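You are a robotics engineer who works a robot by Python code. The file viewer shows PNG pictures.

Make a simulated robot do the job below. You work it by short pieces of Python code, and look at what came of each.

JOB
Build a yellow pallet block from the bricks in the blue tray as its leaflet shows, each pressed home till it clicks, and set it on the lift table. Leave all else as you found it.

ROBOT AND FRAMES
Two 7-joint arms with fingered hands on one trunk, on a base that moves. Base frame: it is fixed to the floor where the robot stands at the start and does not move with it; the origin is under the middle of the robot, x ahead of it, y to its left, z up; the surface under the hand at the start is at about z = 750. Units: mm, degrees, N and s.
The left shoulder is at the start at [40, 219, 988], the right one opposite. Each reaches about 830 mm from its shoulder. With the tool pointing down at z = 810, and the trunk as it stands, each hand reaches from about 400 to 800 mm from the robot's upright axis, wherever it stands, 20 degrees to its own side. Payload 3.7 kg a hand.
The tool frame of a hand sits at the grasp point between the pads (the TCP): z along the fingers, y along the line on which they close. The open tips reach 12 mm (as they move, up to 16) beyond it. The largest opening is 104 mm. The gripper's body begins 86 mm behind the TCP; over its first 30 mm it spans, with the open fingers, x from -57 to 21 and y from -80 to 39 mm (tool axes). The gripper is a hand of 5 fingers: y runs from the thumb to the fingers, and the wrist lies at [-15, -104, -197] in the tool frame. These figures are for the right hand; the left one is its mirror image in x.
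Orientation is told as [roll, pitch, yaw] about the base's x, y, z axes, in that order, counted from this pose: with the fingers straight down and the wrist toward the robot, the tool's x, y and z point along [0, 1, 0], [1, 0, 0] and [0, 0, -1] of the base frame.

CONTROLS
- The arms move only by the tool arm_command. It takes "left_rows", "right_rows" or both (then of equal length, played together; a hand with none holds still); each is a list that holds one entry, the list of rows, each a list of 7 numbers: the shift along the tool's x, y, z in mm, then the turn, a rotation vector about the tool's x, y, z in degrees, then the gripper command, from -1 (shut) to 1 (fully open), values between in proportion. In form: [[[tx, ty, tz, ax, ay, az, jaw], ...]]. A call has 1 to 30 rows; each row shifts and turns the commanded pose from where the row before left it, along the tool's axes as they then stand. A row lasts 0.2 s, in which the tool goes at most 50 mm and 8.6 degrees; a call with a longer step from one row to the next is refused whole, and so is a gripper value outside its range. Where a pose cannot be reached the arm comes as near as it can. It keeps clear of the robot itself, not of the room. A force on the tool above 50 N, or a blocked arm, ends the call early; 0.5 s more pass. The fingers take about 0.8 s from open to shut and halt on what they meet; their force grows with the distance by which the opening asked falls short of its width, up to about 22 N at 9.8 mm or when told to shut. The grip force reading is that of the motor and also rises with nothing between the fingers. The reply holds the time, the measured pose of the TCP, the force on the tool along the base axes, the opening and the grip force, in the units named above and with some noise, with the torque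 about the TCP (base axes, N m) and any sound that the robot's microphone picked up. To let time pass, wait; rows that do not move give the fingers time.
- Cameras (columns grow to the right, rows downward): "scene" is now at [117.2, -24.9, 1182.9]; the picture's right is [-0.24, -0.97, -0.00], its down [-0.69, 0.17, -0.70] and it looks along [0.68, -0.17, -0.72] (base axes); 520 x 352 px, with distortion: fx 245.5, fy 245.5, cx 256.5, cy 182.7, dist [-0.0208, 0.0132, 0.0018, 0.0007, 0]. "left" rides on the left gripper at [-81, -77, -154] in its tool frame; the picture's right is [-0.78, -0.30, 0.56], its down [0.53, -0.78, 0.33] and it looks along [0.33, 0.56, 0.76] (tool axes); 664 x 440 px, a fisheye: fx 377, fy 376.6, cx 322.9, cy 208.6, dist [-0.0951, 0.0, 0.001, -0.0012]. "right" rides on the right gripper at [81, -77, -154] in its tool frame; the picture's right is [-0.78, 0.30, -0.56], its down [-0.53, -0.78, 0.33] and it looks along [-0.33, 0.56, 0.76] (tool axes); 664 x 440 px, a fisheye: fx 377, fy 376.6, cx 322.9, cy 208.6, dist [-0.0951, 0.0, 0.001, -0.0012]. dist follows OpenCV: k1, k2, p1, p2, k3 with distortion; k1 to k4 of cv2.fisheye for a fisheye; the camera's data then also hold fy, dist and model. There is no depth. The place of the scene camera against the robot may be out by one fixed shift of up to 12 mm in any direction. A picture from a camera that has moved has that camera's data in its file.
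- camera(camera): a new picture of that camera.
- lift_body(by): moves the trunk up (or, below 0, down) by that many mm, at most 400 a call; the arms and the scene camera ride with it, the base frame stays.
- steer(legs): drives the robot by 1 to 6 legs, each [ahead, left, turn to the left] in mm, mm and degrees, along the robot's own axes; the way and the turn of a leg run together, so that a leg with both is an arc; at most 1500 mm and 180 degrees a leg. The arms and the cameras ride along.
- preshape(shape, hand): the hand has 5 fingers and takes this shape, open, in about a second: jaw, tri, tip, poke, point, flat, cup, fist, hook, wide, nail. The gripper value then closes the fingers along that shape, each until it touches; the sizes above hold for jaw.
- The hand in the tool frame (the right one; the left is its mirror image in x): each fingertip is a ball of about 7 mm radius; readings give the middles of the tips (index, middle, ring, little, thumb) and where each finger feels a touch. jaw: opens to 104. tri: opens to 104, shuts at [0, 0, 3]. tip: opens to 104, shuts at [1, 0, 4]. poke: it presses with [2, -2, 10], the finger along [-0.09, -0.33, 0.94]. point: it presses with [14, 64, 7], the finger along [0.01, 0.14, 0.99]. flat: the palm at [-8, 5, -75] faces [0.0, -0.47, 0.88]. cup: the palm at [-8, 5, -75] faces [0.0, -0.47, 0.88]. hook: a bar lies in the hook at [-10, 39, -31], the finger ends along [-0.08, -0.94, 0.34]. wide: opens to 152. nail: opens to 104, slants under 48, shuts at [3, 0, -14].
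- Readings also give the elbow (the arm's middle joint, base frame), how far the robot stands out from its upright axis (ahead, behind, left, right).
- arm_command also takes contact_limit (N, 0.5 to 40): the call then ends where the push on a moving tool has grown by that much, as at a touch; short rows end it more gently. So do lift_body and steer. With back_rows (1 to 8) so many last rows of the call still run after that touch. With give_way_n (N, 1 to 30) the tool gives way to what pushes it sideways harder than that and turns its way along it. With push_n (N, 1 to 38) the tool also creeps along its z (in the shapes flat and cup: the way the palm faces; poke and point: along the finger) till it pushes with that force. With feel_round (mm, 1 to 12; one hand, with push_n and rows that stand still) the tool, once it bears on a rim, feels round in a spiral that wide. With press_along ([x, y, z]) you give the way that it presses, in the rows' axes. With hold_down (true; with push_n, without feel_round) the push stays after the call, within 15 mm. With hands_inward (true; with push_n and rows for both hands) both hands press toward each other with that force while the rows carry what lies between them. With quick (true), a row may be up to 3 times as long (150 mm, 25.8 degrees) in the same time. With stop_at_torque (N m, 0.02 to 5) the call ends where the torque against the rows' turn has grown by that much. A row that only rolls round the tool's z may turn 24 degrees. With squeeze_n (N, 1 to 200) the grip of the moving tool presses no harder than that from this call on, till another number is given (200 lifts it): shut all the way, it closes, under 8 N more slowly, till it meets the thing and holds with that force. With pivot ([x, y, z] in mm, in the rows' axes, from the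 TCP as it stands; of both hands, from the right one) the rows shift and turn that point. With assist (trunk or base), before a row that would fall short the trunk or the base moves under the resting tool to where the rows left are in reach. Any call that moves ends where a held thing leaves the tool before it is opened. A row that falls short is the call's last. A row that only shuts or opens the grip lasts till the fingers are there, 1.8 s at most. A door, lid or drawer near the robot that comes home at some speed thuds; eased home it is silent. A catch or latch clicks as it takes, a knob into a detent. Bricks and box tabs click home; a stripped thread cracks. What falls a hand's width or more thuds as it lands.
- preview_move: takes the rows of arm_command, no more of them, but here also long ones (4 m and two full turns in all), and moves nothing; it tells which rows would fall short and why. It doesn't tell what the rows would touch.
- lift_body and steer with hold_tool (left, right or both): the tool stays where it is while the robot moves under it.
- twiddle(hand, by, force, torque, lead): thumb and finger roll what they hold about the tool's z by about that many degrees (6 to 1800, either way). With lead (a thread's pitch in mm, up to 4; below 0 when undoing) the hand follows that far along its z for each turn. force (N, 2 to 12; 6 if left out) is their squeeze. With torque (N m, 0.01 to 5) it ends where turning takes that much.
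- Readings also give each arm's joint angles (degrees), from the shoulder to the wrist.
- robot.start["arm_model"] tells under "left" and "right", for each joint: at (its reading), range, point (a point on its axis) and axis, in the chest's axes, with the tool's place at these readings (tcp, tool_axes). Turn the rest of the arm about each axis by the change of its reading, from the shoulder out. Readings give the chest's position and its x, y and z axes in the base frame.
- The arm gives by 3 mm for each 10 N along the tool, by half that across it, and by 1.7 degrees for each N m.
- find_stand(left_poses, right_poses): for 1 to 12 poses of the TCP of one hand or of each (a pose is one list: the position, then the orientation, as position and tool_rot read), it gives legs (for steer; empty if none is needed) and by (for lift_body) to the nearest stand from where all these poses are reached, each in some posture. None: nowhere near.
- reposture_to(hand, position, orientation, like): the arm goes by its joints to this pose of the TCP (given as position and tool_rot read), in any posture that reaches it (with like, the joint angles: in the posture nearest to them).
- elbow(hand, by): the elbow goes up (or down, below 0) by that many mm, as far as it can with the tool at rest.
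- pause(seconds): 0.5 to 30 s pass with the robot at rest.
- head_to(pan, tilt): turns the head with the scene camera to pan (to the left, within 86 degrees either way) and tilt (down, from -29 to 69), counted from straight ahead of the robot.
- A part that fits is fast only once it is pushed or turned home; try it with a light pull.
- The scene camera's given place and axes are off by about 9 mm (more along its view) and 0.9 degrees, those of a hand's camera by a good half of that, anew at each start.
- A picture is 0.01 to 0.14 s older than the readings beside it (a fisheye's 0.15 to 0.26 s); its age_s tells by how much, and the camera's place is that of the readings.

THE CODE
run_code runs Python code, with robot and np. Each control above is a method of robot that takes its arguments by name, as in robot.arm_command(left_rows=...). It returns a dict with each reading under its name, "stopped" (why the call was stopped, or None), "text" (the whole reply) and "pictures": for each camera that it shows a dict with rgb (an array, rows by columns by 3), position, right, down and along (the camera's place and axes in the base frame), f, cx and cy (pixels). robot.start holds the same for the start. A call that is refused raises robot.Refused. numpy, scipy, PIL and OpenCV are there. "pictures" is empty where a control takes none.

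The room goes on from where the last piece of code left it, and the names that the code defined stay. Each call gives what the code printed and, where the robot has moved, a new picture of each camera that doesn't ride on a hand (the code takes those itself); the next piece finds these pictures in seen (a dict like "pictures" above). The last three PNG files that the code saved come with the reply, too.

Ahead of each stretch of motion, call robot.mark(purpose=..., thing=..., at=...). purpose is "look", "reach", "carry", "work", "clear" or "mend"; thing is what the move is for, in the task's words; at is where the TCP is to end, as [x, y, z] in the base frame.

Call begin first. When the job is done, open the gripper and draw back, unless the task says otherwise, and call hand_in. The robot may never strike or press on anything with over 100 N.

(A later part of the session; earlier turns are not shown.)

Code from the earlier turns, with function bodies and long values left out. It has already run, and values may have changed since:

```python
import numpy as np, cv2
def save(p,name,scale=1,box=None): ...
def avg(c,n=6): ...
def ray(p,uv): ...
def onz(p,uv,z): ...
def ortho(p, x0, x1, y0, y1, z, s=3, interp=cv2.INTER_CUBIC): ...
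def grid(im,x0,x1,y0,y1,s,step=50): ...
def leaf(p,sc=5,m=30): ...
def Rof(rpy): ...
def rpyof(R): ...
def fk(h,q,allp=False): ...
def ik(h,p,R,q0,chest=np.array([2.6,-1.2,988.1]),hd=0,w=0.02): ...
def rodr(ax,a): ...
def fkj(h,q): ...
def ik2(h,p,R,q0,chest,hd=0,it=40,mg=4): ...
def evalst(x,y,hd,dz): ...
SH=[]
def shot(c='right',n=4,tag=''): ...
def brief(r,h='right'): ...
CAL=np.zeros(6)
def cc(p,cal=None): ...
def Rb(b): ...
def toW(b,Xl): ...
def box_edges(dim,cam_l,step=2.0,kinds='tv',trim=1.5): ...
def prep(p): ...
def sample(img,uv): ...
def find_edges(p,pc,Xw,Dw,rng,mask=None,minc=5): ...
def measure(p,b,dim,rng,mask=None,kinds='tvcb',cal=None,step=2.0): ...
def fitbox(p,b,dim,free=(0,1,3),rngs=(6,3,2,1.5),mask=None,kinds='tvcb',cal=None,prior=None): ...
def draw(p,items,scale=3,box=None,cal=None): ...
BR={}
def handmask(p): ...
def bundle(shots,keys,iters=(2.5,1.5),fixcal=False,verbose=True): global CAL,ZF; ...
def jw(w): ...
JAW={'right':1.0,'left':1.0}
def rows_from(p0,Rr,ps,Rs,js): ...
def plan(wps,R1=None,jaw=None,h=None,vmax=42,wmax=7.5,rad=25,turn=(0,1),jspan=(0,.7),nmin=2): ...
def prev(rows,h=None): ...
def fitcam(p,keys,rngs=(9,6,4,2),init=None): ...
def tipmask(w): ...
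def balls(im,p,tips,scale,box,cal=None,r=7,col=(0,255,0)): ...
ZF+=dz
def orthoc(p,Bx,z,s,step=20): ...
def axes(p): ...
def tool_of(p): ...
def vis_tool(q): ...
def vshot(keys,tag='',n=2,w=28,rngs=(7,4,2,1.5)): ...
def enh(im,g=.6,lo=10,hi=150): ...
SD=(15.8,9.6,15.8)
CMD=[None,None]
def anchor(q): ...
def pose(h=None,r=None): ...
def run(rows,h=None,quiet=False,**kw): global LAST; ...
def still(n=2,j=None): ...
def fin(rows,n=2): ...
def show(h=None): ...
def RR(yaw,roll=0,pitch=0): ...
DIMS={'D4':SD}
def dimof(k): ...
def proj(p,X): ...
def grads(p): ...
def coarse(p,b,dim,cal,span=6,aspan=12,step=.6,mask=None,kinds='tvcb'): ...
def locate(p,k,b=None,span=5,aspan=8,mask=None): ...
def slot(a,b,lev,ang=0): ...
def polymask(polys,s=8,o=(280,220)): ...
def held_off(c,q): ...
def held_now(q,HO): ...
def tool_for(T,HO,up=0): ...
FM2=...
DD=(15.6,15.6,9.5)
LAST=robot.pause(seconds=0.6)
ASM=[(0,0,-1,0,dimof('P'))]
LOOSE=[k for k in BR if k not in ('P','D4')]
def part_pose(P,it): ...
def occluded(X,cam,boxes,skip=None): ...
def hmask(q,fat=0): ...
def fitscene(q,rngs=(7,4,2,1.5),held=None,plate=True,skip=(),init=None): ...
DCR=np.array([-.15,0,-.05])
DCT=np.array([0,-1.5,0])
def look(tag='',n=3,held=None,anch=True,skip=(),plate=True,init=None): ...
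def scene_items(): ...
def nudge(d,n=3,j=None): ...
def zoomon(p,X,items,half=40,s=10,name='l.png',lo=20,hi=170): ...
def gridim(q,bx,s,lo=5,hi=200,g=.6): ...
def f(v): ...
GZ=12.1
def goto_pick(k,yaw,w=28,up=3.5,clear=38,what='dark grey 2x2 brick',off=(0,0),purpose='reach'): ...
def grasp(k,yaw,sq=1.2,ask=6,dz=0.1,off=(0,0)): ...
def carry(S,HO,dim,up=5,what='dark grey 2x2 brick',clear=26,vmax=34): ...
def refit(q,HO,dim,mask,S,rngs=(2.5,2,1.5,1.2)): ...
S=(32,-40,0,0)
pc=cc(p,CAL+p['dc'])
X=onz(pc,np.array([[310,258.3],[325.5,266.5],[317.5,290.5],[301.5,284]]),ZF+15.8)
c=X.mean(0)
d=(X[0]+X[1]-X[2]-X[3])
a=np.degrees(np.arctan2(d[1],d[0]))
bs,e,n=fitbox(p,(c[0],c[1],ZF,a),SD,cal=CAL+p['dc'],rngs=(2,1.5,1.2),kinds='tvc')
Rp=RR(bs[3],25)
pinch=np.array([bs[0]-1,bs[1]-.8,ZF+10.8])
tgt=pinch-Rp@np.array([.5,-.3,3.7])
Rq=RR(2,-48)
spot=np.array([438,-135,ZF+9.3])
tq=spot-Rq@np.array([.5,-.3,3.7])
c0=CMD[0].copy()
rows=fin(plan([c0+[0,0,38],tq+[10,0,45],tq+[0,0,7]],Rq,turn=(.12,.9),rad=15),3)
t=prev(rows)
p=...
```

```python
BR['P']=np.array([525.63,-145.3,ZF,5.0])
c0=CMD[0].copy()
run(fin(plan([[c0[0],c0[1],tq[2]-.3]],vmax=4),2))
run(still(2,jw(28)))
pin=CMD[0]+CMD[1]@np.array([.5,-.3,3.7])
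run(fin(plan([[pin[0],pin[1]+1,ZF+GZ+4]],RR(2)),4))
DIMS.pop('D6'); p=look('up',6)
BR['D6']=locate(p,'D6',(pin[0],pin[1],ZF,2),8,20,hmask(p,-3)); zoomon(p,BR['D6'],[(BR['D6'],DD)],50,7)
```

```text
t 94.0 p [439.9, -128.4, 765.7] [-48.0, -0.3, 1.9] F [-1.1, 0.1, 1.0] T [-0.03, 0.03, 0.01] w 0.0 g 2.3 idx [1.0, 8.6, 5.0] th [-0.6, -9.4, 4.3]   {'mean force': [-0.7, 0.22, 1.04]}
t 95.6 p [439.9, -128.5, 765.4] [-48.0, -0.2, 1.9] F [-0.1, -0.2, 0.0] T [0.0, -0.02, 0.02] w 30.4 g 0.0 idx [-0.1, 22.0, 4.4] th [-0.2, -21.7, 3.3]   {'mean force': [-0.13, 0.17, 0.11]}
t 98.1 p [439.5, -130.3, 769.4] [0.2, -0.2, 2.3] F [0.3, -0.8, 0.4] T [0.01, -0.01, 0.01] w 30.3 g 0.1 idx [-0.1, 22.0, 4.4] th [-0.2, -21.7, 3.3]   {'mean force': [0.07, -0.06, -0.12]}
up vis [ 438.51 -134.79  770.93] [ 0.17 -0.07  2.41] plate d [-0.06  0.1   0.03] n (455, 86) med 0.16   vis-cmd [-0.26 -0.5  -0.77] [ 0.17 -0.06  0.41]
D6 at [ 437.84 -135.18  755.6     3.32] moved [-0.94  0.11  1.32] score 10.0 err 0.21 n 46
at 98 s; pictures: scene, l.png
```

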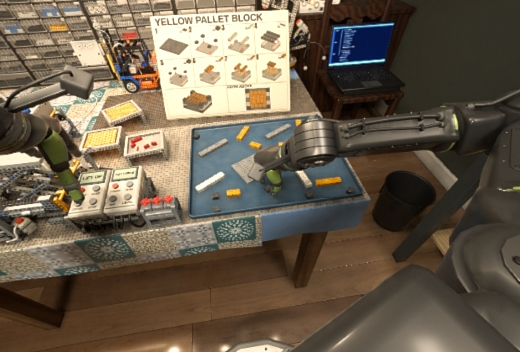

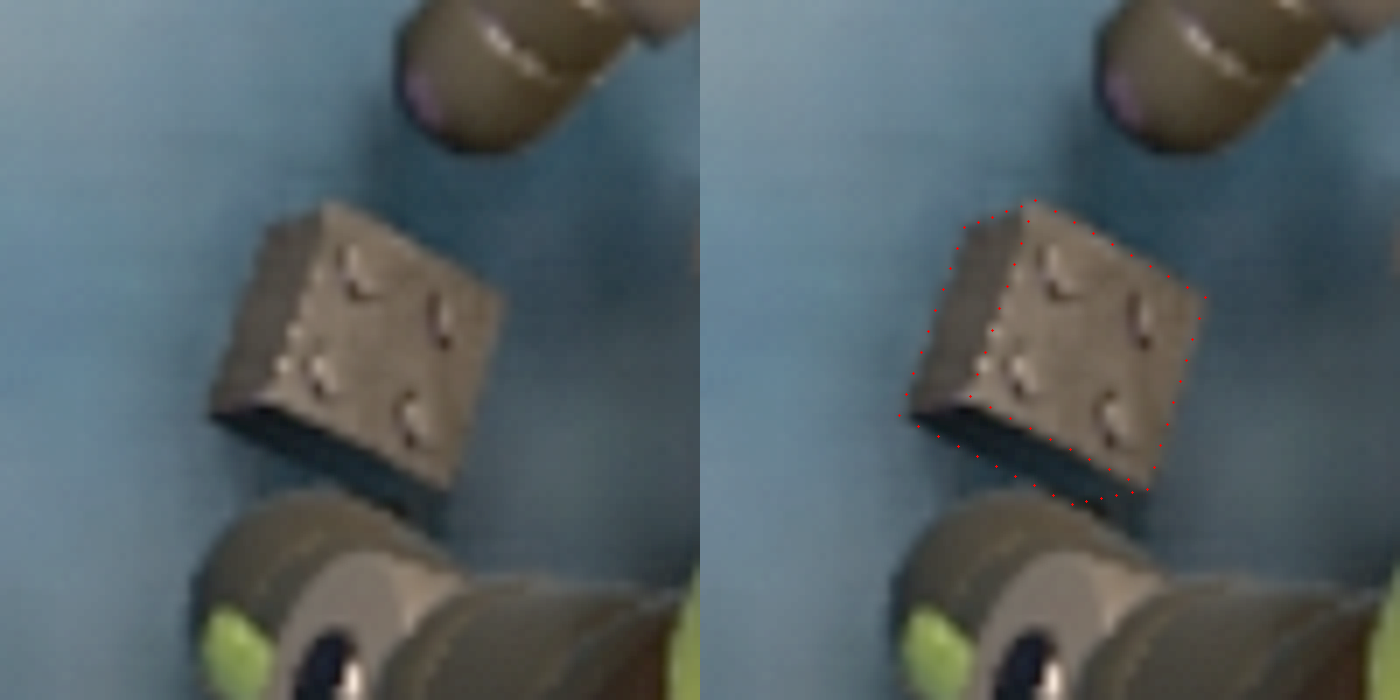

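```python
print(LAST['right_joint angles'],LAST['right_elbow'])
def grasp(k,yaw,sq=2,dz=-.4,off=(0,0)):
    b=BR[k]; R=RR(yaw); tp=np.array([b[0],b[1],ZF+GZ+dz])-R@np.array([.5+off[0],-.5+off[1],0])
    c0=CMD[0].copy()
    rows=plan([[tp[0],tp[1],c0[2]-.3*(c0[2]-tp[2])],tp],R,vmax=3,wmax=4,rad=1,turn=(0,.6))
    run(fin(rows,2),quiet=True)
    run(still(4,-1),squeeze_n=sq)
    if k in LOOSE: LOOSE.remove(k)
robot.mark(purpose='reach',thing='dark grey 2x2 brick',at=[438,-135,767])
grasp('D6',BR['D6'][3])
p=look('g',8,anch=False)
c,e,n=fitbox(p,BR['D6'],DD,cal=CAL+p['dc'],rngs=(2,1.5,1.2),mask=FM2); HO=held_off(c,p); print((c-BR['D6']).round(2),e,n,HO)
zoomon(p,c,[(c,DD)],35,10,'r.png')
if abs(HO[0][0]-.5)<1.5 and abs(HO[0][1]+.7)<1.5 and LAST['right_fingertips'][0][1]-LAST['right_fingertips'][4][1]>18:
    p=carry(S,HO,DD); H2,c=refit(p,HO,DD,FM2,S); zoomon(p,c,[(c,DD)],35,10)
```

```text
[78.3, 73.4, -93.0, 131.1, 43.8, -63.1, 67.1] [167.7, -386.5, 1015.2]
t 100.9 p [439.0, -132.1, 766.4] [0.0, 0.0, 3.2] F [-0.4, -0.3, 2.2] T [0.01, 0.01, -0.02] w 0.5 g 1.8 idx [1.3, 7.4, 5.2] th [-1.2, -12.1, 3.5]   {'mean force': [-0.09, -1.42, 1.81], 'touch': [[0.6, 6.5, 4.8], None, None, None, [0.3, -8.4, 4.2]]}
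g vis [ 438.16 -136.13  768.14] [-0.1   0.14  3.15] plate d [ 0.08 -0.08  0.04] n (449, 86) med 0.17 
[-1.09 -0.48  0.    5.7 ] 0.16295828882291263 23 (array([ 0.57334989, -1.34512482, 12.54296794]), np.float64(5.857902930573051))
t 103.5 p [563.9, -176.3, 777.6] [-0.3, 0.0, -0.5] F [0.2, 0.3, 1.3] T [0.01, 0.01, -0.01] w 1.1 g 2.2 idx [2.6, 8.2, 5.0] th [-1.2, -12.1, 3.5]   {'mean force': [0.13, 0.1, 0.02], 'touch': [[0.6, 6.2, 4.3], None, None, None, [-0.5, -9.0, 4.0]]}
hover vis [ 562.19 -181.65  777.74] [-0.23  0.11 -0.52] plate d [-0.04 -0.03 -0.13] n (364, 177) med 0.11   vis-cmd [-0.21  1.23  1.4 ] [-0.23  0.11  0.26]
held [ 0.24 -1.34 12.54] 6.82 (was [ 0.57 -1.35 12.54] 5.86 ) e 0.29 n 21 err [-0.11  0.94  6.4   1.35]
at 104 s; pictures: scene, r.png, l.png
```

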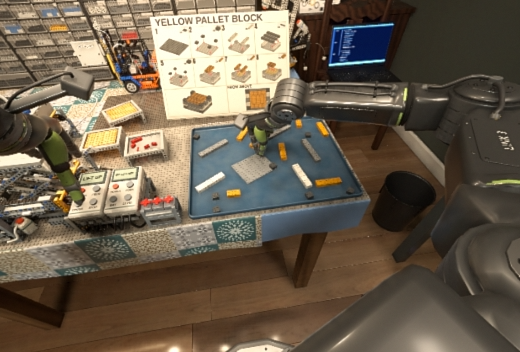

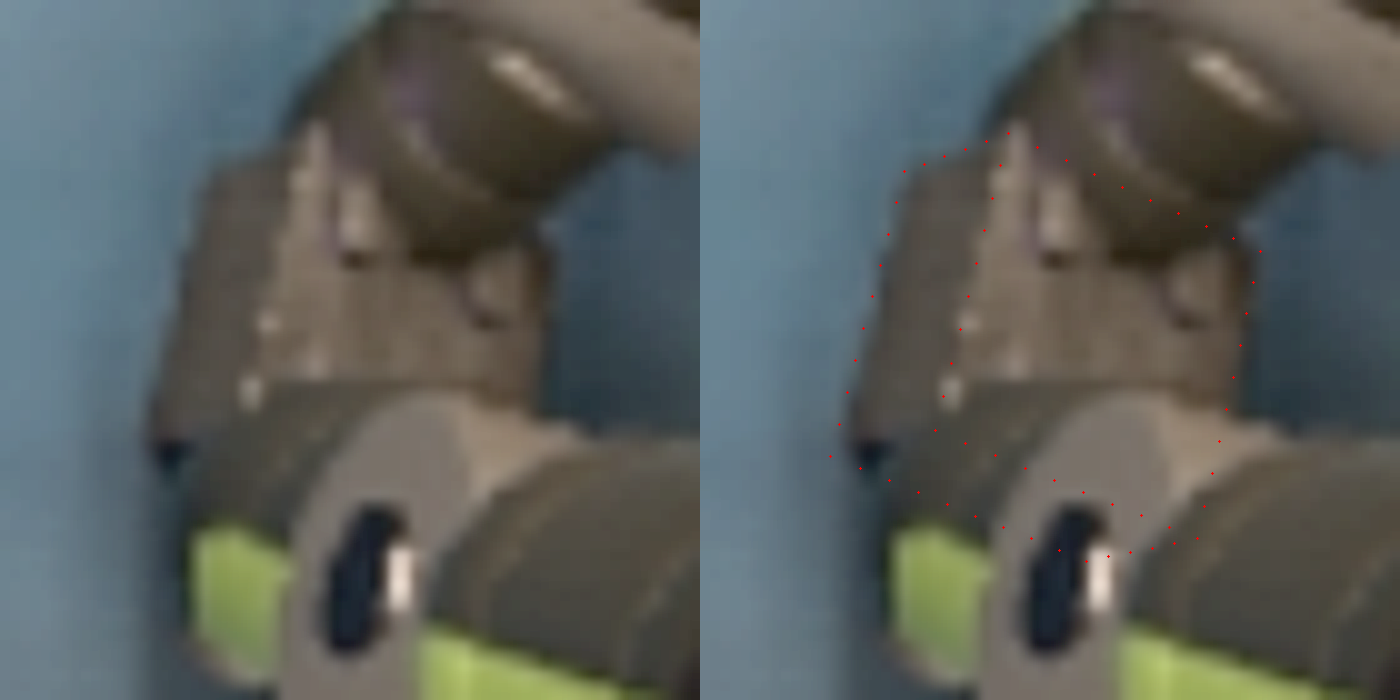

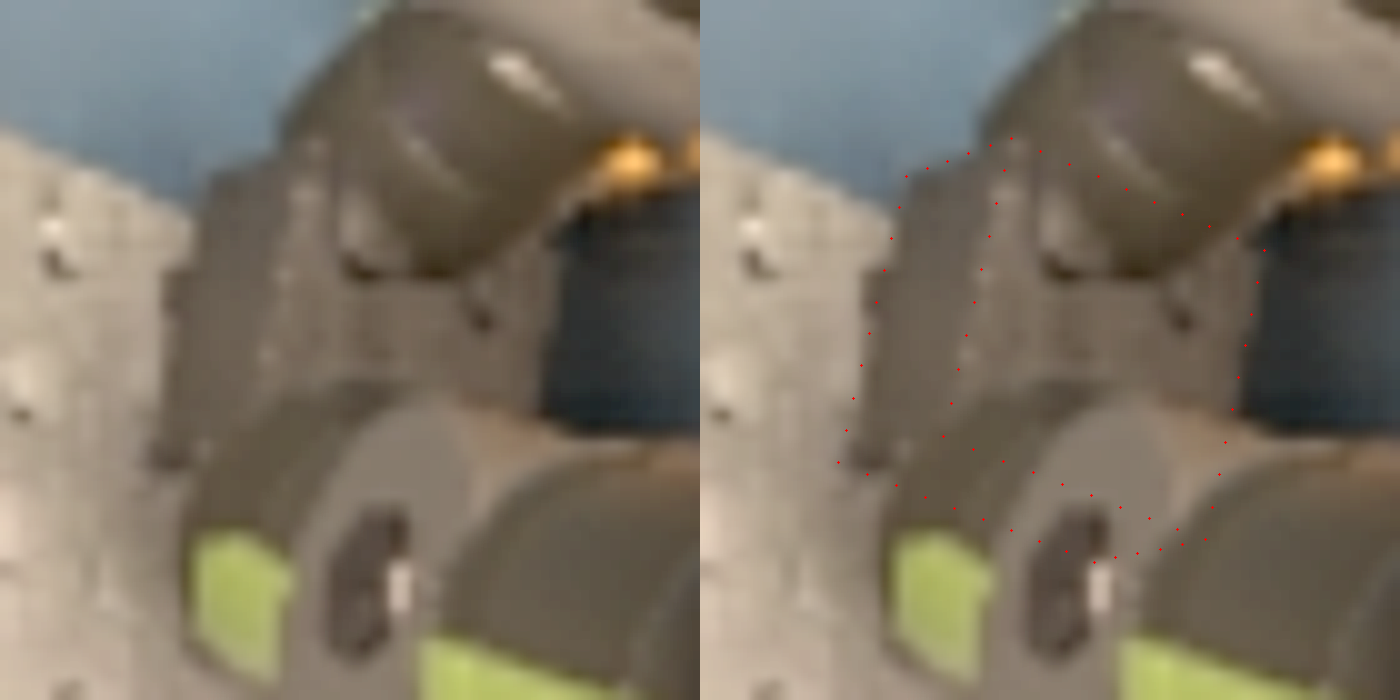

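```python
def align(S,HO,dim,mask,up=2.7,tol=.45,maxit=3,atol=.8):
    for it in range(maxit):
        T=slot(*S); hb=held_now(p_last(),HO); err=hb-T
        if it==0 and abs(err[3])>atol*.6:
            tp,Rt=tool_for(T,HO,up); Rz=rodr((0,0,1),np.radians(-err[3])); Rt=Rz@CMD[1]
            tp=T[:3]+[0,0,up]-Rt@HO[0]
            rows=fin(plan([tp],Rt,vmax=2.5,wmax=3,nmin=1),4)
        else:
            g=1.0 if it==0 else .8
            d=np.array([-g*err[0],-g*err[1],up-err[2]]); n=max(1,int(np.ceil(np.linalg.norm(d)/2.5)))
            rows=nudge(d/n,0)*n+still(3)
        run(rows,quiet=True); q=look('al',6,(HO,dim))
        if mask is not None: HO,c=refit(q,HO,dim,mask(q) if callable(mask) else mask,S,(1.5,1.2))
        err=held_now(q,HO)-slot(*S); F=LAST.get('right_mean force')
        print('   err',err.round(2),'F',F,LAST['stopped'] or '')
        if np.hypot(*err[:2])<tol and err[2]<up+.7: break
    return HO,q
def p_last(): return SH[-1]
HO=H2
HO,p=align(S,HO,DD,FM2)
zoomon(p,held_now(p,HO),[(held_now(p,HO),DD)],35,10)
```

```text
al vis [ 561.97 -182.2   773.03] [-0.07  0.28 -1.83] plate d [ 0.02 -0.06  0.01] n (348, 174) med 0.10   vis-cmd [-0.33  0.43 -1.01] [0.16 0.16 0.04]
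held [ 0.24 -1.31 12.54] 6.66 (was [ 0.24 -1.34 12.54] 6.82 ) e 0.24 n 22 err [-0.36  0.52  1.69 -0.13]
   err [-0.36  0.52  1.69 -0.13] F [-0.09, 0.05, -0.19] 
al vis [ 562.38 -183.1   774.96] [-0.11  0.24 -1.83] plate d [ 0.    0.05 -0.01] n (353, 177) med 0.11   vis-cmd [ 0.13 -0.48  0.93] [-0.04 -0.03  0.01]
held [ 0.24 -1.33 12.54] 7.22 (was [ 0.24 -1.31 12.54] 6.66 ) e 0.27 n 23 err [ 0.04 -0.42  3.63  0.44]
   err [ 0.04 -0.42  3.63  0.44] F [0.29, 0.1, 0.04] 
al vis [ 562.36 -183.48  773.44] [-0.09  0.26 -1.83] plate d [-0.    0.01  0.  ] n (350, 177) med 0.11   vis-cmd [ 0.01 -0.72 -0.6 ] [ 0.02  0.02 -0.  ]
held [ 0.26 -1.27 12.54] 7.42 (was [ 0.24 -1.33 12.54] 7.22 ) e 0.27 n 21 err [ 0.07 -0.8   2.1   0.64]
   err [ 0.07 -0.8   2.1   0.64] F [0.09, -0.22, 0.02]
at 107 s; pictures: scene, l.png
```

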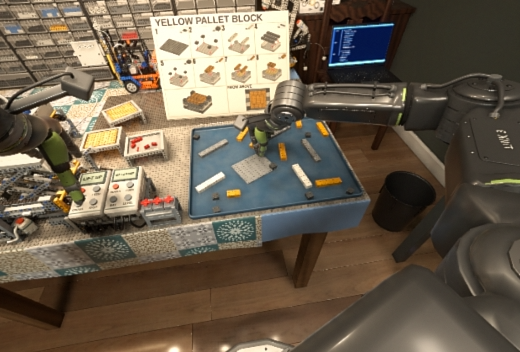

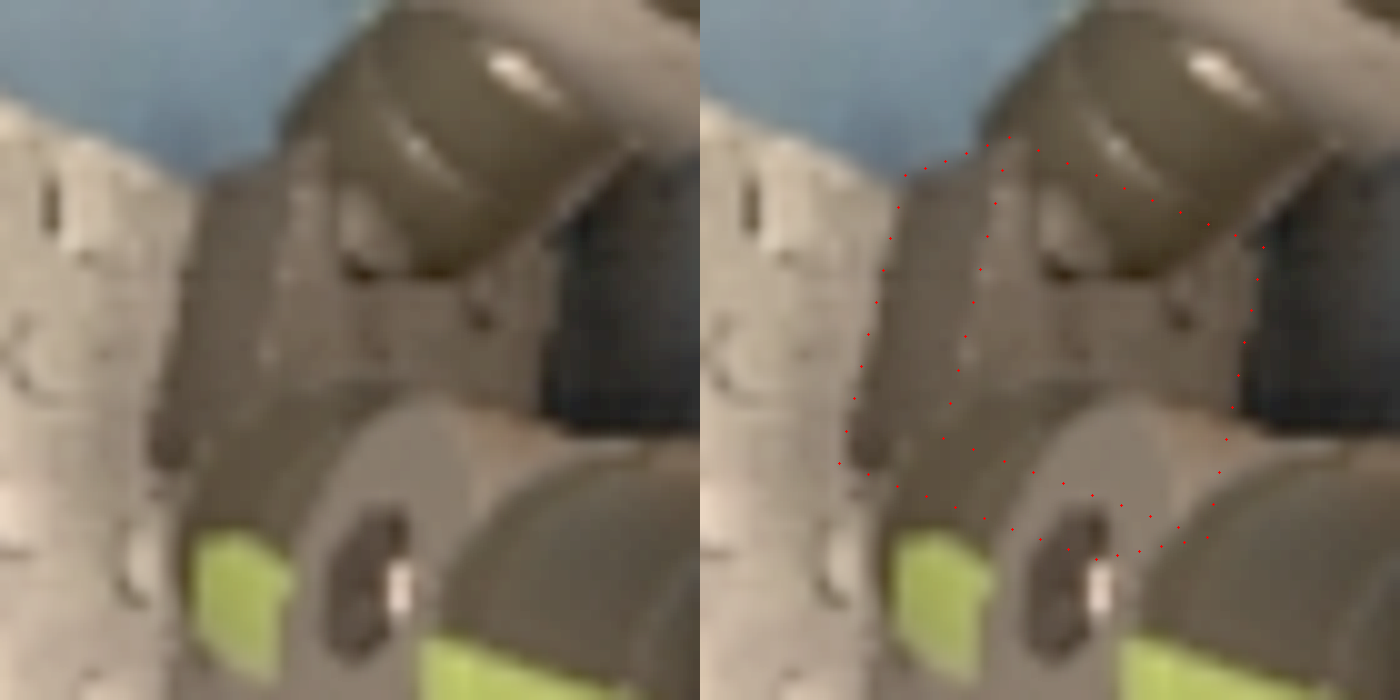

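```python
IDX=np.array([1.0,17.8,12.1])
def release_hop(S,w0=12,w=21,at=(0,0),dim=DD,wp=21):
    T=slot(*S); X=toW(T,np.array([at[0],at[1],9.6+1.7+3.])); tp=X-CMD[1]@IDX
    rows=[[0,0,0,0,0,0,jw(w0)],[0,0,0,0,0,0,jw(w)]]; JAW['right']=jw(w)
    c0=CMD[0].copy()
    rows+=plan([[c0[0],c0[1],tp[2]+4],[tp[0],tp[1],tp[2]+4],tp],jaw=jw(wp),vmax=11,rad=3.5,jspan=(.35,.8))
    run(fin(rows,3)); q=look('hop',8); T=slot(*S); mk=hmask(q,-3)
    out=[]
    for dz in (0.6,1.7):
        c0_,s=coarse(q,T+[0,0,dz,0],dim,CAL+q['dc'],2.4,6 if dim[0]<20 else 2,.4,mk)
        c,e,n=fitbox(q,c0_,dim,cal=CAL+q['dc'],rngs=(1.5,1.2),mask=mk); d=c-T; d[:3]=Rb(T).T@d[:3]; print('  rest',d.round(2),round(e,2),n); out.append(c)
    return q,out[1]
robot.mark(purpose='work',thing='dark grey 2x2 brick',at=[544,-182,770])
p,c=release_hop(S); zoomon(p,c,[(slot(*S)+[0,0,1.7,0],DD,(0,255,0))],35,10)
```

```text
t 109.6 p [545.2, -177.4, 783.4] [-0.1, 0.2, -1.9] F [0.8, -0.7, 0.4] T [-0.01, -0.06, 0.05] w 19.5 g 0.1 idx [-0.2, 18.3, 4.1] th [-0.4, -18.1, 2.8]   {'mean force': [-0.32, 0.06, 0.34]}
hop vis [ 543.26 -182.73  784.65] [-0.11  0.25 -1.81] plate d [0.07 0.01 0.07] n (381, 185) med 0.12   vis-cmd [ 0.06  0.09 -0.63] [-0.02 -0.    0.02]
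  rest [ 0.22 -0.22  0.6   0.02] 0.22 43
  rest [-0.29  0.34  1.7   0.01] 0.24 43
at 110 s; pictures: scene, l.png
```

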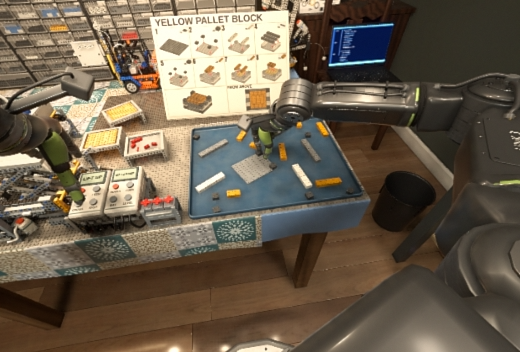

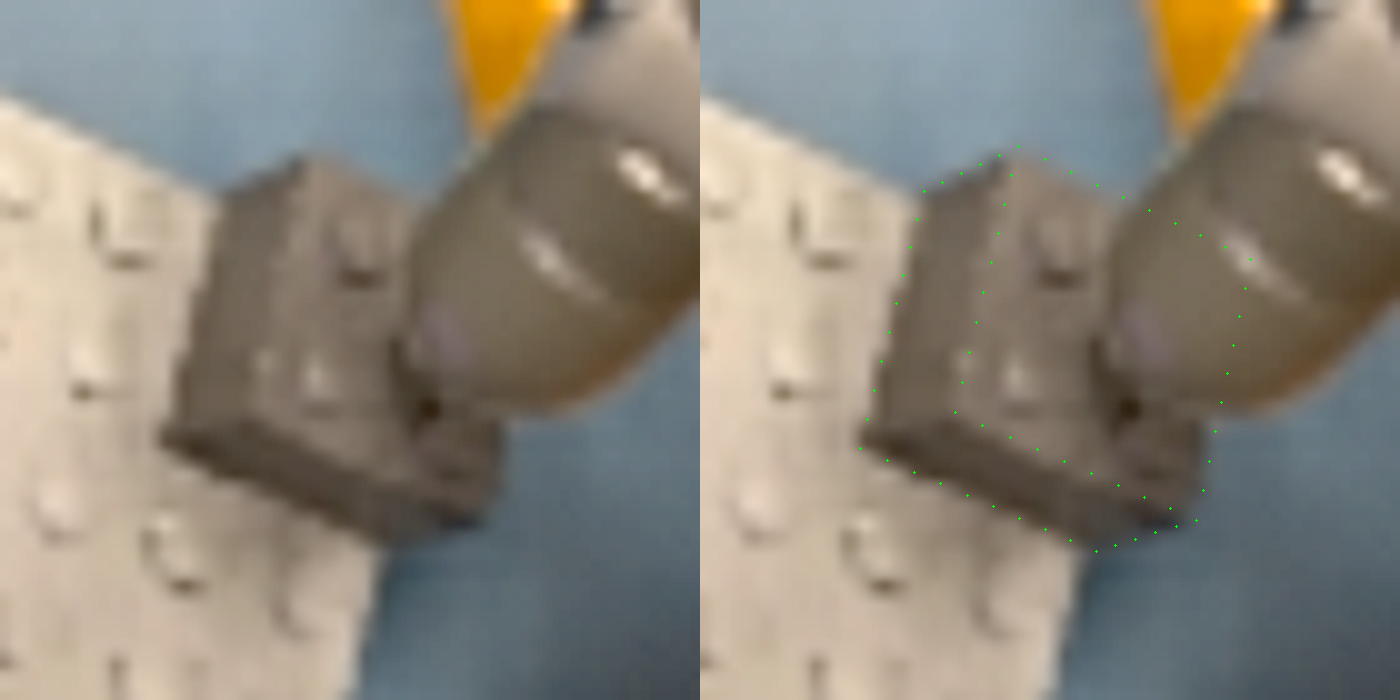

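```python
def heard(): return [l for l in LAST['text'].split('\n') if l.startswith('heard')]
def press(S,depth=0.9,at=(0,0),fix=True):
    T=slot(*S); j=JAW['right']; X=toW(T,np.array([at[0],at[1],9.6]))
    d=(X-(CMD[0]+CMD[1]@IDX))[:2] if fix else np.zeros(2)
    if np.hypot(*d)<.7: d=d*0
    tot=CMD[0][2]-(X[2]+depth); fr=np.array([.17,.2,.2,.16,.12,.09,.06])
    rows=[nudge([*(d*(i==0)),-tot*f],0)[0] for i,f in enumerate(fr)]+still(2)
    run(rows); return bool(heard())
print(press(S))
```

```text
t 111.6 p [546.5, -179.4, 775.6] [0.0, -0.9, -2.1] F [0.5, -1.0, 11.4] T [0.11, -0.17, -0.02] w 20.0 g 0.0 idx [0.8, 15.3, 3.6] th [-0.4, -18.1, 2.8]   {'mean force': [-0.5, -2.15, 12.05], 'touch': [[4.6, 16.5, 7.9], None, None, None, None]}
False
at 112 s; pictures: scene
```

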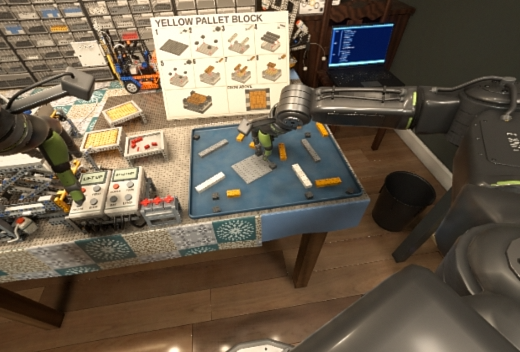

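```python
run(nudge([0,0,-2],2)); print(heard())
p=look('pr',4,anch=False); zoomon(p,slot(*S),[(slot(*S),DD,(0,255,0))],35,10)
```

```text
t 112.8 p [547.5, -178.5, 773.9] [0.0, -0.9, -2.1] F [-2.7, -1.9, 13.9] T [0.01, -0.2, 0.0] w 20.5 g 0.1 idx [-0.1, 14.1, 3.1] th [-0.4, -18.1, 2.8]  ['heard: click'] {'mean force': [-0.84, -1.75, 12.62], 'touch': [[2.7, 16.8, 8.2], None, None, None, None]}
['heard: click']
pr vis [ 545.27 -183.8   775.74] [-0.16 -0.71 -2.07] plate d [-0.03  0.29  0.17] n (359, 184) med 0.12
at 113 s; pictures: scene, l.png
```

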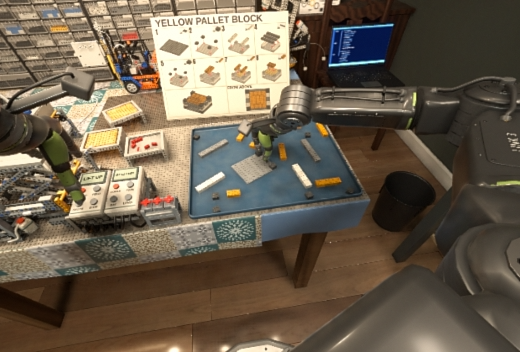

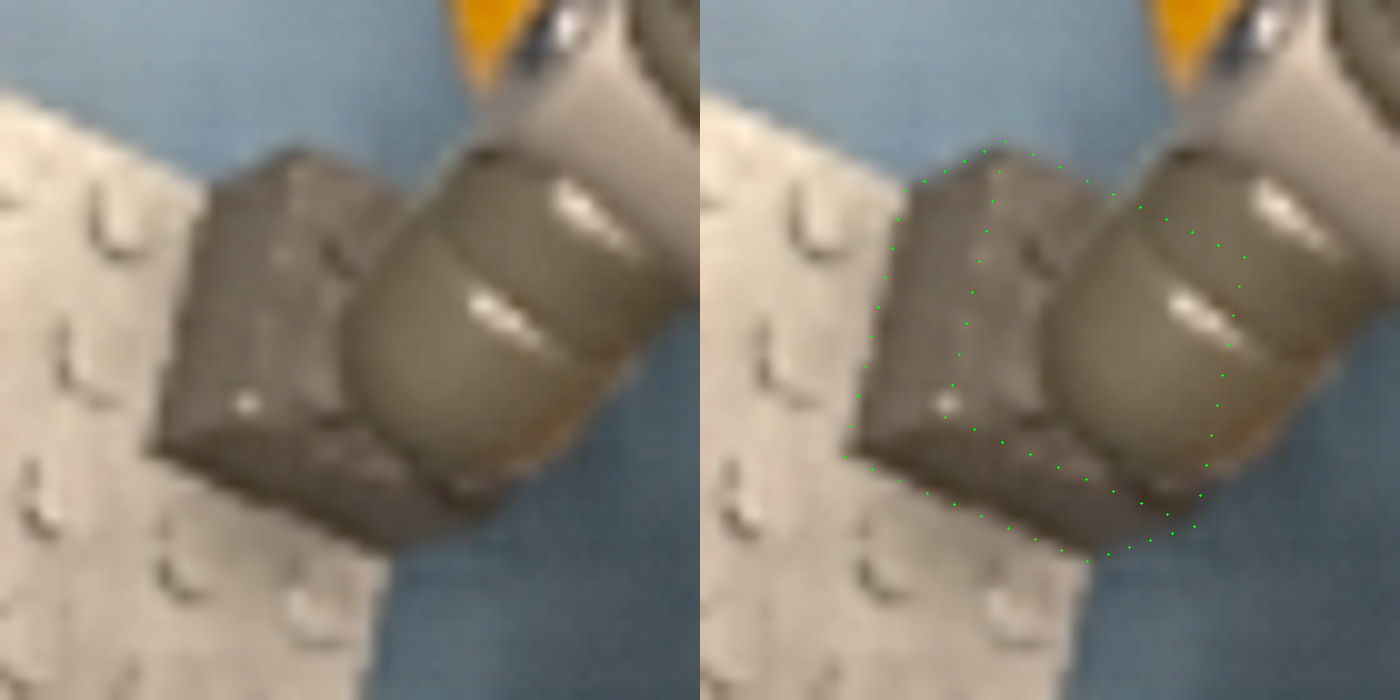

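```python
DB=(15.7,15.7,9.6)
ASM.append((32,-40,0,0,DB))
def pick_dark(k,yaw,S,w=27,off=(0,0),up=3.5):
    global p,HO
    p=goto_pick(k,yaw,w=w,up=up,off=off); b=BR[k]
    y2=b[3]+90*round((yaw-b[3])/90)
    grasp(k,y2)
    p=look('g',8,anch=False); b=b.copy(); b[3]=y2+5
    c,e,n=fitbox(p,b,DD,cal=CAL+p['dc'],rngs=(2.5,2,1.5,1.2),mask=FM2); HO=held_off(c,p); print('grip',HO[0].round(2),round(HO[1],1),round(e,2),n)
    zoomon(p,c,[(c,DD)],35,8,'r.png')
    gap=LAST['right_fingertips'][0][1]-LAST['right_fingertips'][4][1]
    if not(abs(HO[0][0]-.5)<1.5 and abs(HO[0][1]+1)<1.5 and 17.5<gap<23 and abs(HO[1]-6)<6): print('GRIP ODD'); return False
    HO=(HO[0],.5*(HO[1]+6.8))
    p=carry(S,HO,DD)
    if LAST['stopped']: return False
    HO,c=refit(p,HO,DD,FM2,S); zoomon(p,c,[(c,DD)],35,8); return True
S=(-32,40,0,0)
print(pick_dark('D2',-20,S,w=25))
```

```text
t 115.5 p [488.5, -11.8, 768.8] [0.1, -0.2, -20.0] F [0.3, 0.4, -1.2] T [0.01, 0.0, -0.02] w 22.4 g 0.1 idx [0.0, 18.8, 4.2] th [0.5, -19.9, 2.9]   {'mean force': [0.05, 0.1, 0.15]}
at D2 vis [486.82 -14.87 771.21] [  0.15  -0.08 -20.13] plate d [0. 0. 0.] n (301, 0) med 0.18   vis-cmd [ 0.69 -0.05  0.01] [ 0.11 -0.12 -0.13]
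D2 at [485.61 -14.32 755.6  -20.48] moved [ 0.04 -0.02 -0.42] score 9.9 err 0.18 n 41
t 118.1 p [488.2, -9.9, 766.0] [0.1, -0.2, -20.5] F [0.5, -1.2, 4.2] T [-0.03, -0.01, -0.01] w 0.0 g 2.2 idx [0.8, 8.5, 4.2] th [0.3, -11.7, 4.5]   {'mean force': [-0.18, -0.6, 2.0]}
g vis [486.37 -14.11 768.56] [  0.21   0.05 -20.61] plate d [0. 0. 0.] n (319, 0) med 0.21 
grip [ 0.06 -1.61 12.97] 6.3 0.18 19
t 120.1 p [493.1, -104.8, 775.2] [-0.1, 0.0, -1.7] F [-0.1, 0.2, 0.1] T [0.02, 0.01, 0.0] w 0.0 g 2.3 idx [0.8, 8.5, 4.2] th [0.3, -11.7, 4.5]   {'mean force': [0.16, -0.04, -0.22], 'touch': [[1.1, 5.9, 5.6], None, None, None, [0.0, -9.1, 3.8]]}
hover vis [ 491.61 -109.34  776.81] [-0.14  0.15 -1.74] plate d [ 2.74 -3.41  2.31] n (390, 22) med 0.18   vis-cmd [-0.19 -1.17  0.04] [-0.14  0.15 -0.36]
held [ 0.15 -1.39 12.97] 4.7 (was [ 0.06 -1.61 12.97] 6.57 ) e 0.37 n 17 err [-0.   -1.11  5.05 -2.23]
True
at 120 s; pictures: scene, r.png, l.png
```

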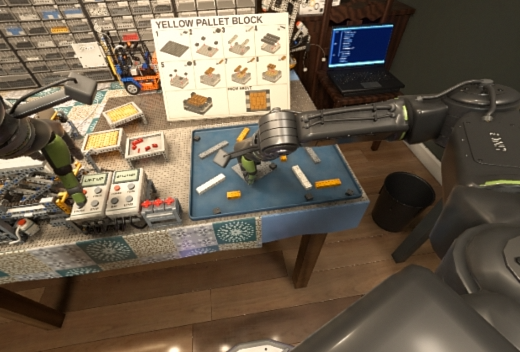

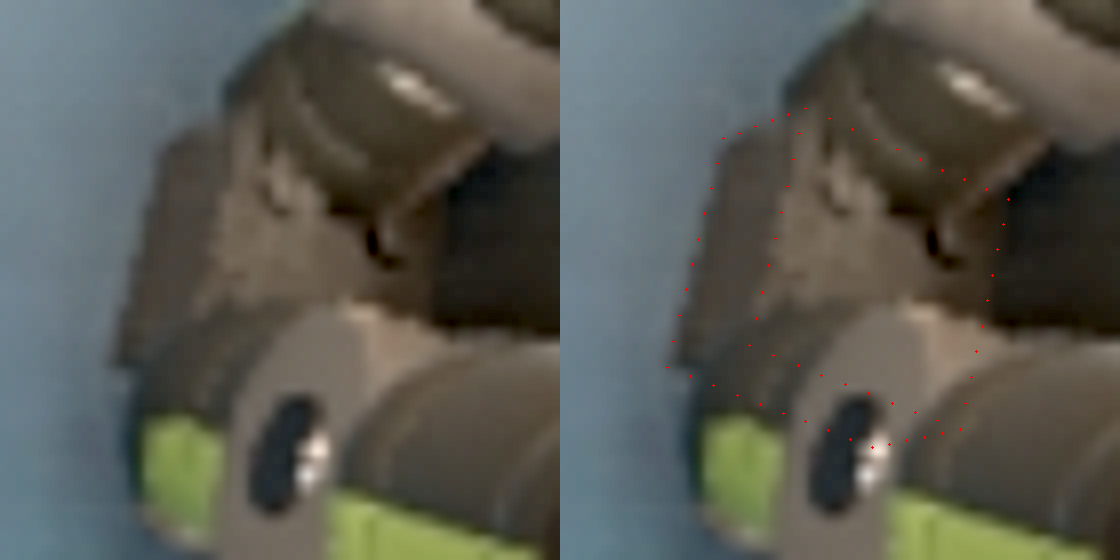

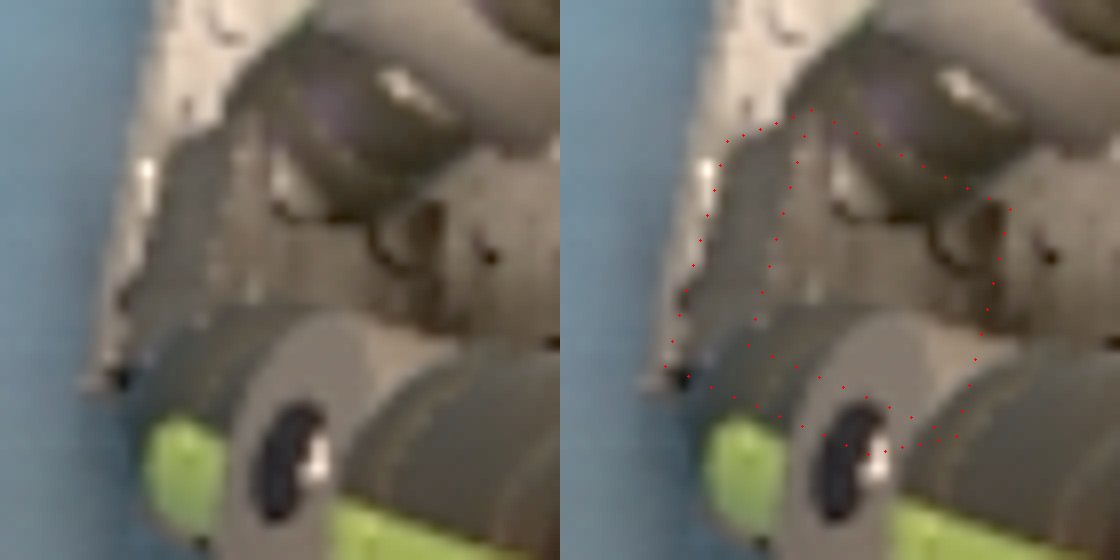

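```python
im=draw(p,scene_items(),3.6,(220,110,560,440),CAL+p['dc']); save(im,'r.png'); print(p['P'],BR['P'])
```

```text
[ 528.42297516 -148.42903985  755.6           7.49655234] [ 525.6831882  -145.01413584  755.6           5.18792034]
at 120 s; pictures: r.png
```

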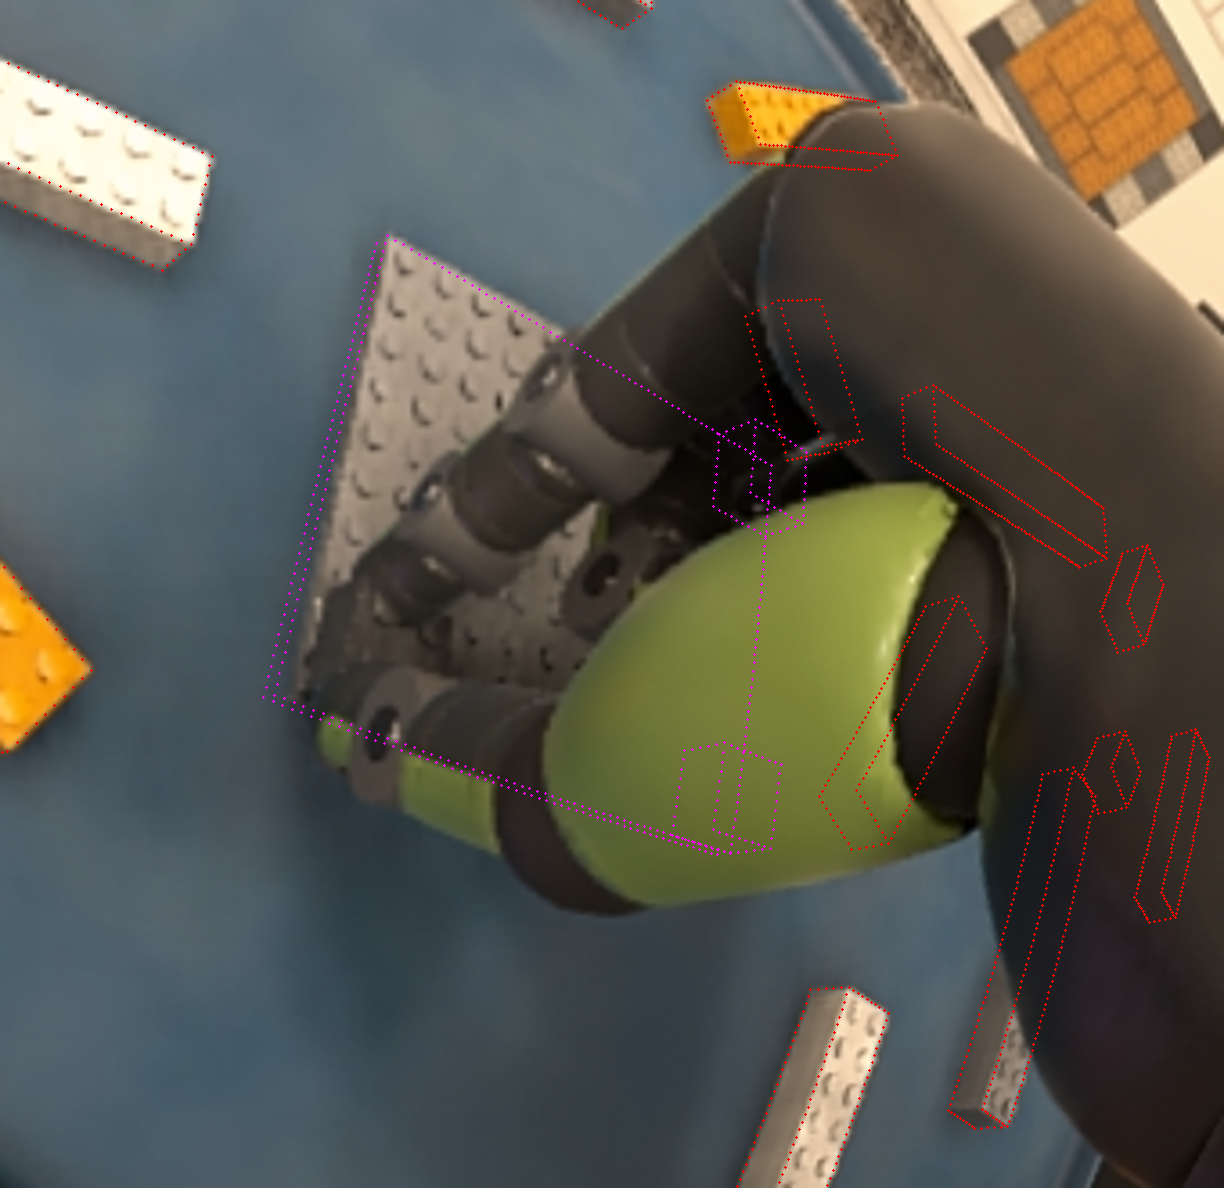

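```python
def hmask(q,fat=0):
    m=np.zeros((440,664),np.uint8); ft=q['ft']; yi=ft[0][1]; yt=-ft[4][1]
    def ip(y,ys,P_): P_=np.array(P_,float); return np.array([np.interp(y,ys,P_[:,0]),np.interp(y,ys,P_[:,1])])
    ys=[0,8.5,24,58]
    I=[ip(yi,ys,[(329,288),(334,273),(343,246),(352.7,188.5)]),ip(yi,ys,[(346,264),(351,251),(361,227),(362,183)]),ip(yi,ys,[(381,238),(386,226),(395,198),(388,178)]),ip(yi,ys,[(443,184),(445,180),(450,172),(450,165)])]
    ys=[0,12,24,59]
    Tt=[ip(yt,ys,[(332,287),(324,309),(315,332),(291,398)]),ip(yt,ys,[(339,288),(331,313),(323,338),(308,387)]),ip(yt,ys,[(388,290),(382,322),(372,352),(378,368)]),ip(yt,ys,[(430,290),(425,312),(420,335),(420,340)])]
    for C,rs in ((I,(14,18,23,27)),(Tt,(17,23,27,52))):
        for a in range(3):
            for s in np.linspace(0,1,10):
                c=C[a]*(1-s)+C[a+1]*s; cv2.circle(m,(int(round(c[0])),int(round(c[1]))),int(fat+rs[a]*(1-s)+rs[a+1]*s),1,-1)
    m2=np.zeros_like(m); cv2.fillPoly(m2,[np.array([[430,150],[452,136],[485,139],[664,268],[664,440],[522,440],[494,385],[490,340],[420,330],[372,285],[372,262],[384,236],[400,200]])],1)
    if fat>0: m2=cv2.dilate(m2,np.ones((2*fat+1,2*fat+1),np.uint8))
    return (m|m2)>0
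def look(tag='',n=3,held=None,anch=True,skip=(),plate=True,init=None,minp=28):
    q=shot(n=n,tag=tag); q['ft']=np.array(LAST['right_fingertips']); q['w']=LAST['right_gripper_width']
    return relook(q,held,anch,skip,plate,init,minp)
def relook(q,held=None,anch=True,skip=(),plate=True,init=None,minp=28):
    P=fitscene(q,held=held,skip=skip,plate=plate,init=np.r_[DCR,DCT] if init is None else init); t,R=vis_tool(q); q['vt']=t; q['vR']=R
    d=(P-BR['P'])[[0,1,3]]
    print(q['tag'],'vis',t.round(2),rpyof(R).round(2),'plate d',d.round(2),'n',q['nobs'],'med %.2f'%q['med'],end=' ')
    if q['nobs'][1]>=minp and plate: BR['P']=P
    else: print('(plate kept)',end='')
    if anch: anchor(q)
    else: print()
    return q
BR['P']=p['P'].copy(); relook(p,(HO,DD))
im=draw(p,scene_items(),3.6,(220,110,560,440),CAL+p['dc']); mk=cv2.resize(hmask(p,3)[110:440,220:560].astype(np.uint8),(im.shape[1],im.shape[0]))>0; im[mk]=im[mk]*.8+np.array([0,0,40]); save(im,'r.png')
HO=(np.array([.15,-1.45,12.9]),6.0); print((held_now(p,HO)-slot(*S)).round(2))
```

```text
hover vis [ 491.63 -109.34  776.81] [-0.16  0.14 -1.74] plate d [-0.03 -0.04 -0.05] n (428, 29) med 0.18   vis-cmd [ 0.01  0.   -0.  ] [-0.01 -0.    0.  ]
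[-1.33  3.77  5.11 -3.18]
at 120 s; pictures: r.png
```

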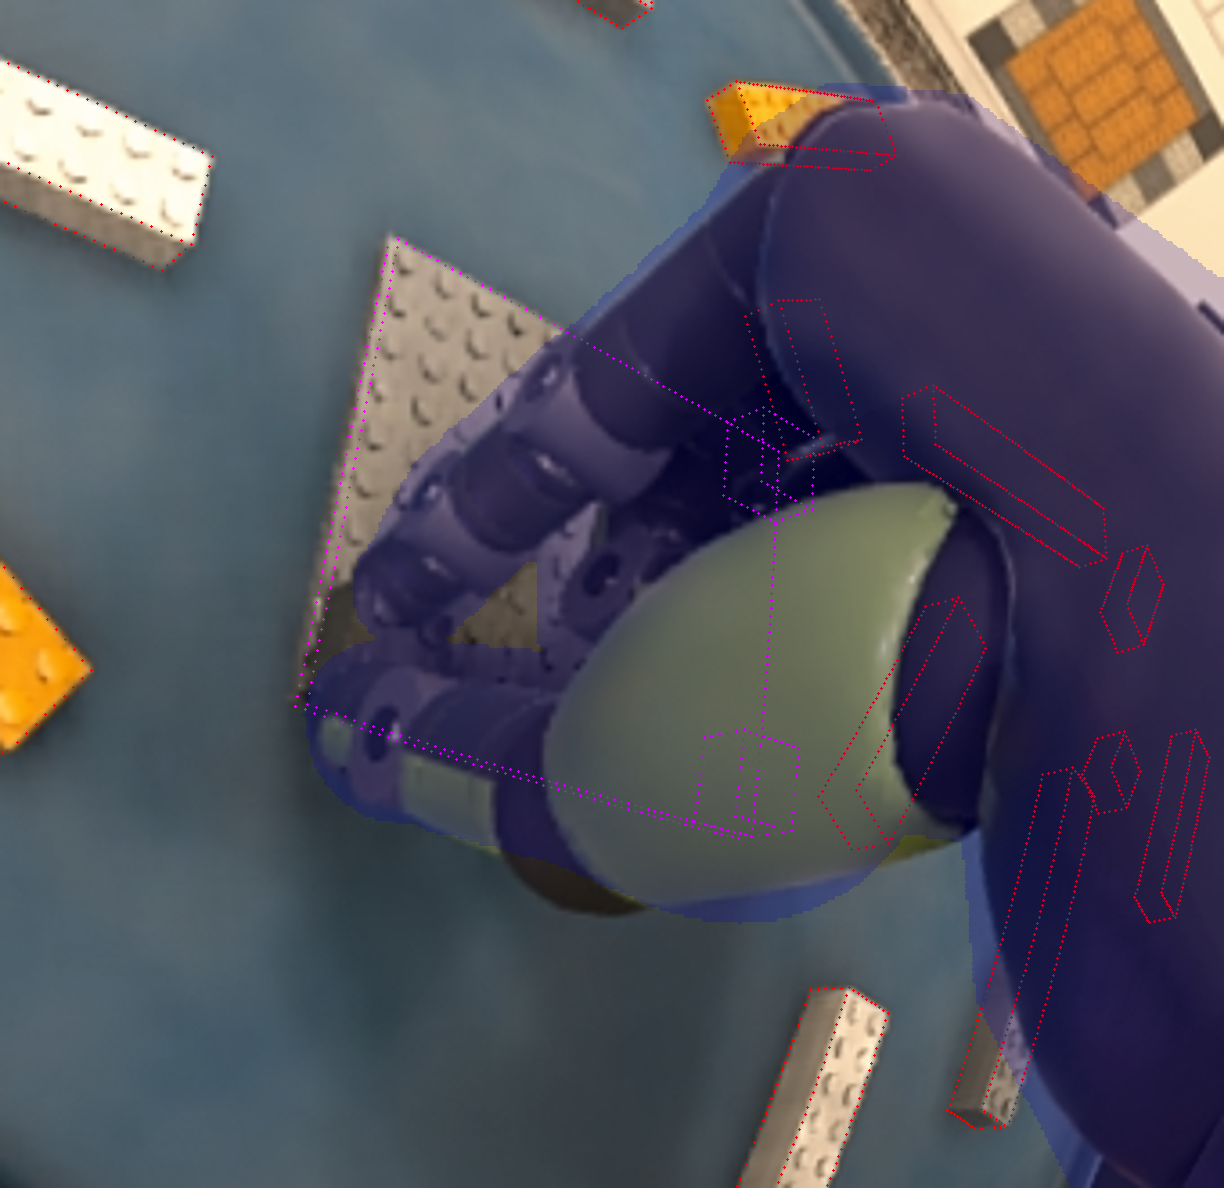

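```python
bx=(295,165,385,315)
a=draw(p,[],8,bx); b_=draw(p,[(BR['P'],dimof('P'),(255,0,255))],8,bx,CAL+p['dc'])
pc=cc(p,CAL+p['dc'])
for i in range(10):
    for j_ in range(8,12):
        th=np.linspace(0,2*np.pi,14); U=proj(pc,toW(BR['P'],np.c_[-36+8*i+2.4*np.cos(th),-44+8*j_+2.4*np.sin(th),0*th+4.9]))
        for u in (U+.5-np.array(bx[:2]))*8-.5: cv2.circle(b_,(int(round(u[0])),int(round(u[1]))),1,(0,160,0),-1)
save(np.concatenate([a,b_],1),'r.png')
for kinds in ('tc','tb','tcb'):
    print(kinds,fitbox(p,BR['P'],dimof('P'),cal=CAL+p['dc'],rngs=(1.5,1.2),mask=hmask(p,3),kinds=kinds))
```

```text
tc (array([ 528.14089236, -148.26970751,  755.6       ,    7.01029858]), np.float64(0.16364835064371838), 37)
tb (array([ 528.40316339, -148.49918256,  755.6       ,    7.44244421]), np.float64(0.17475740952019975), 52)
tcb (array([ 528.35597675, -148.42892836,  755.6       ,    7.37492649]), np.float64(0.1680325293754691), 75)
at 120 s; pictures: r.png
```

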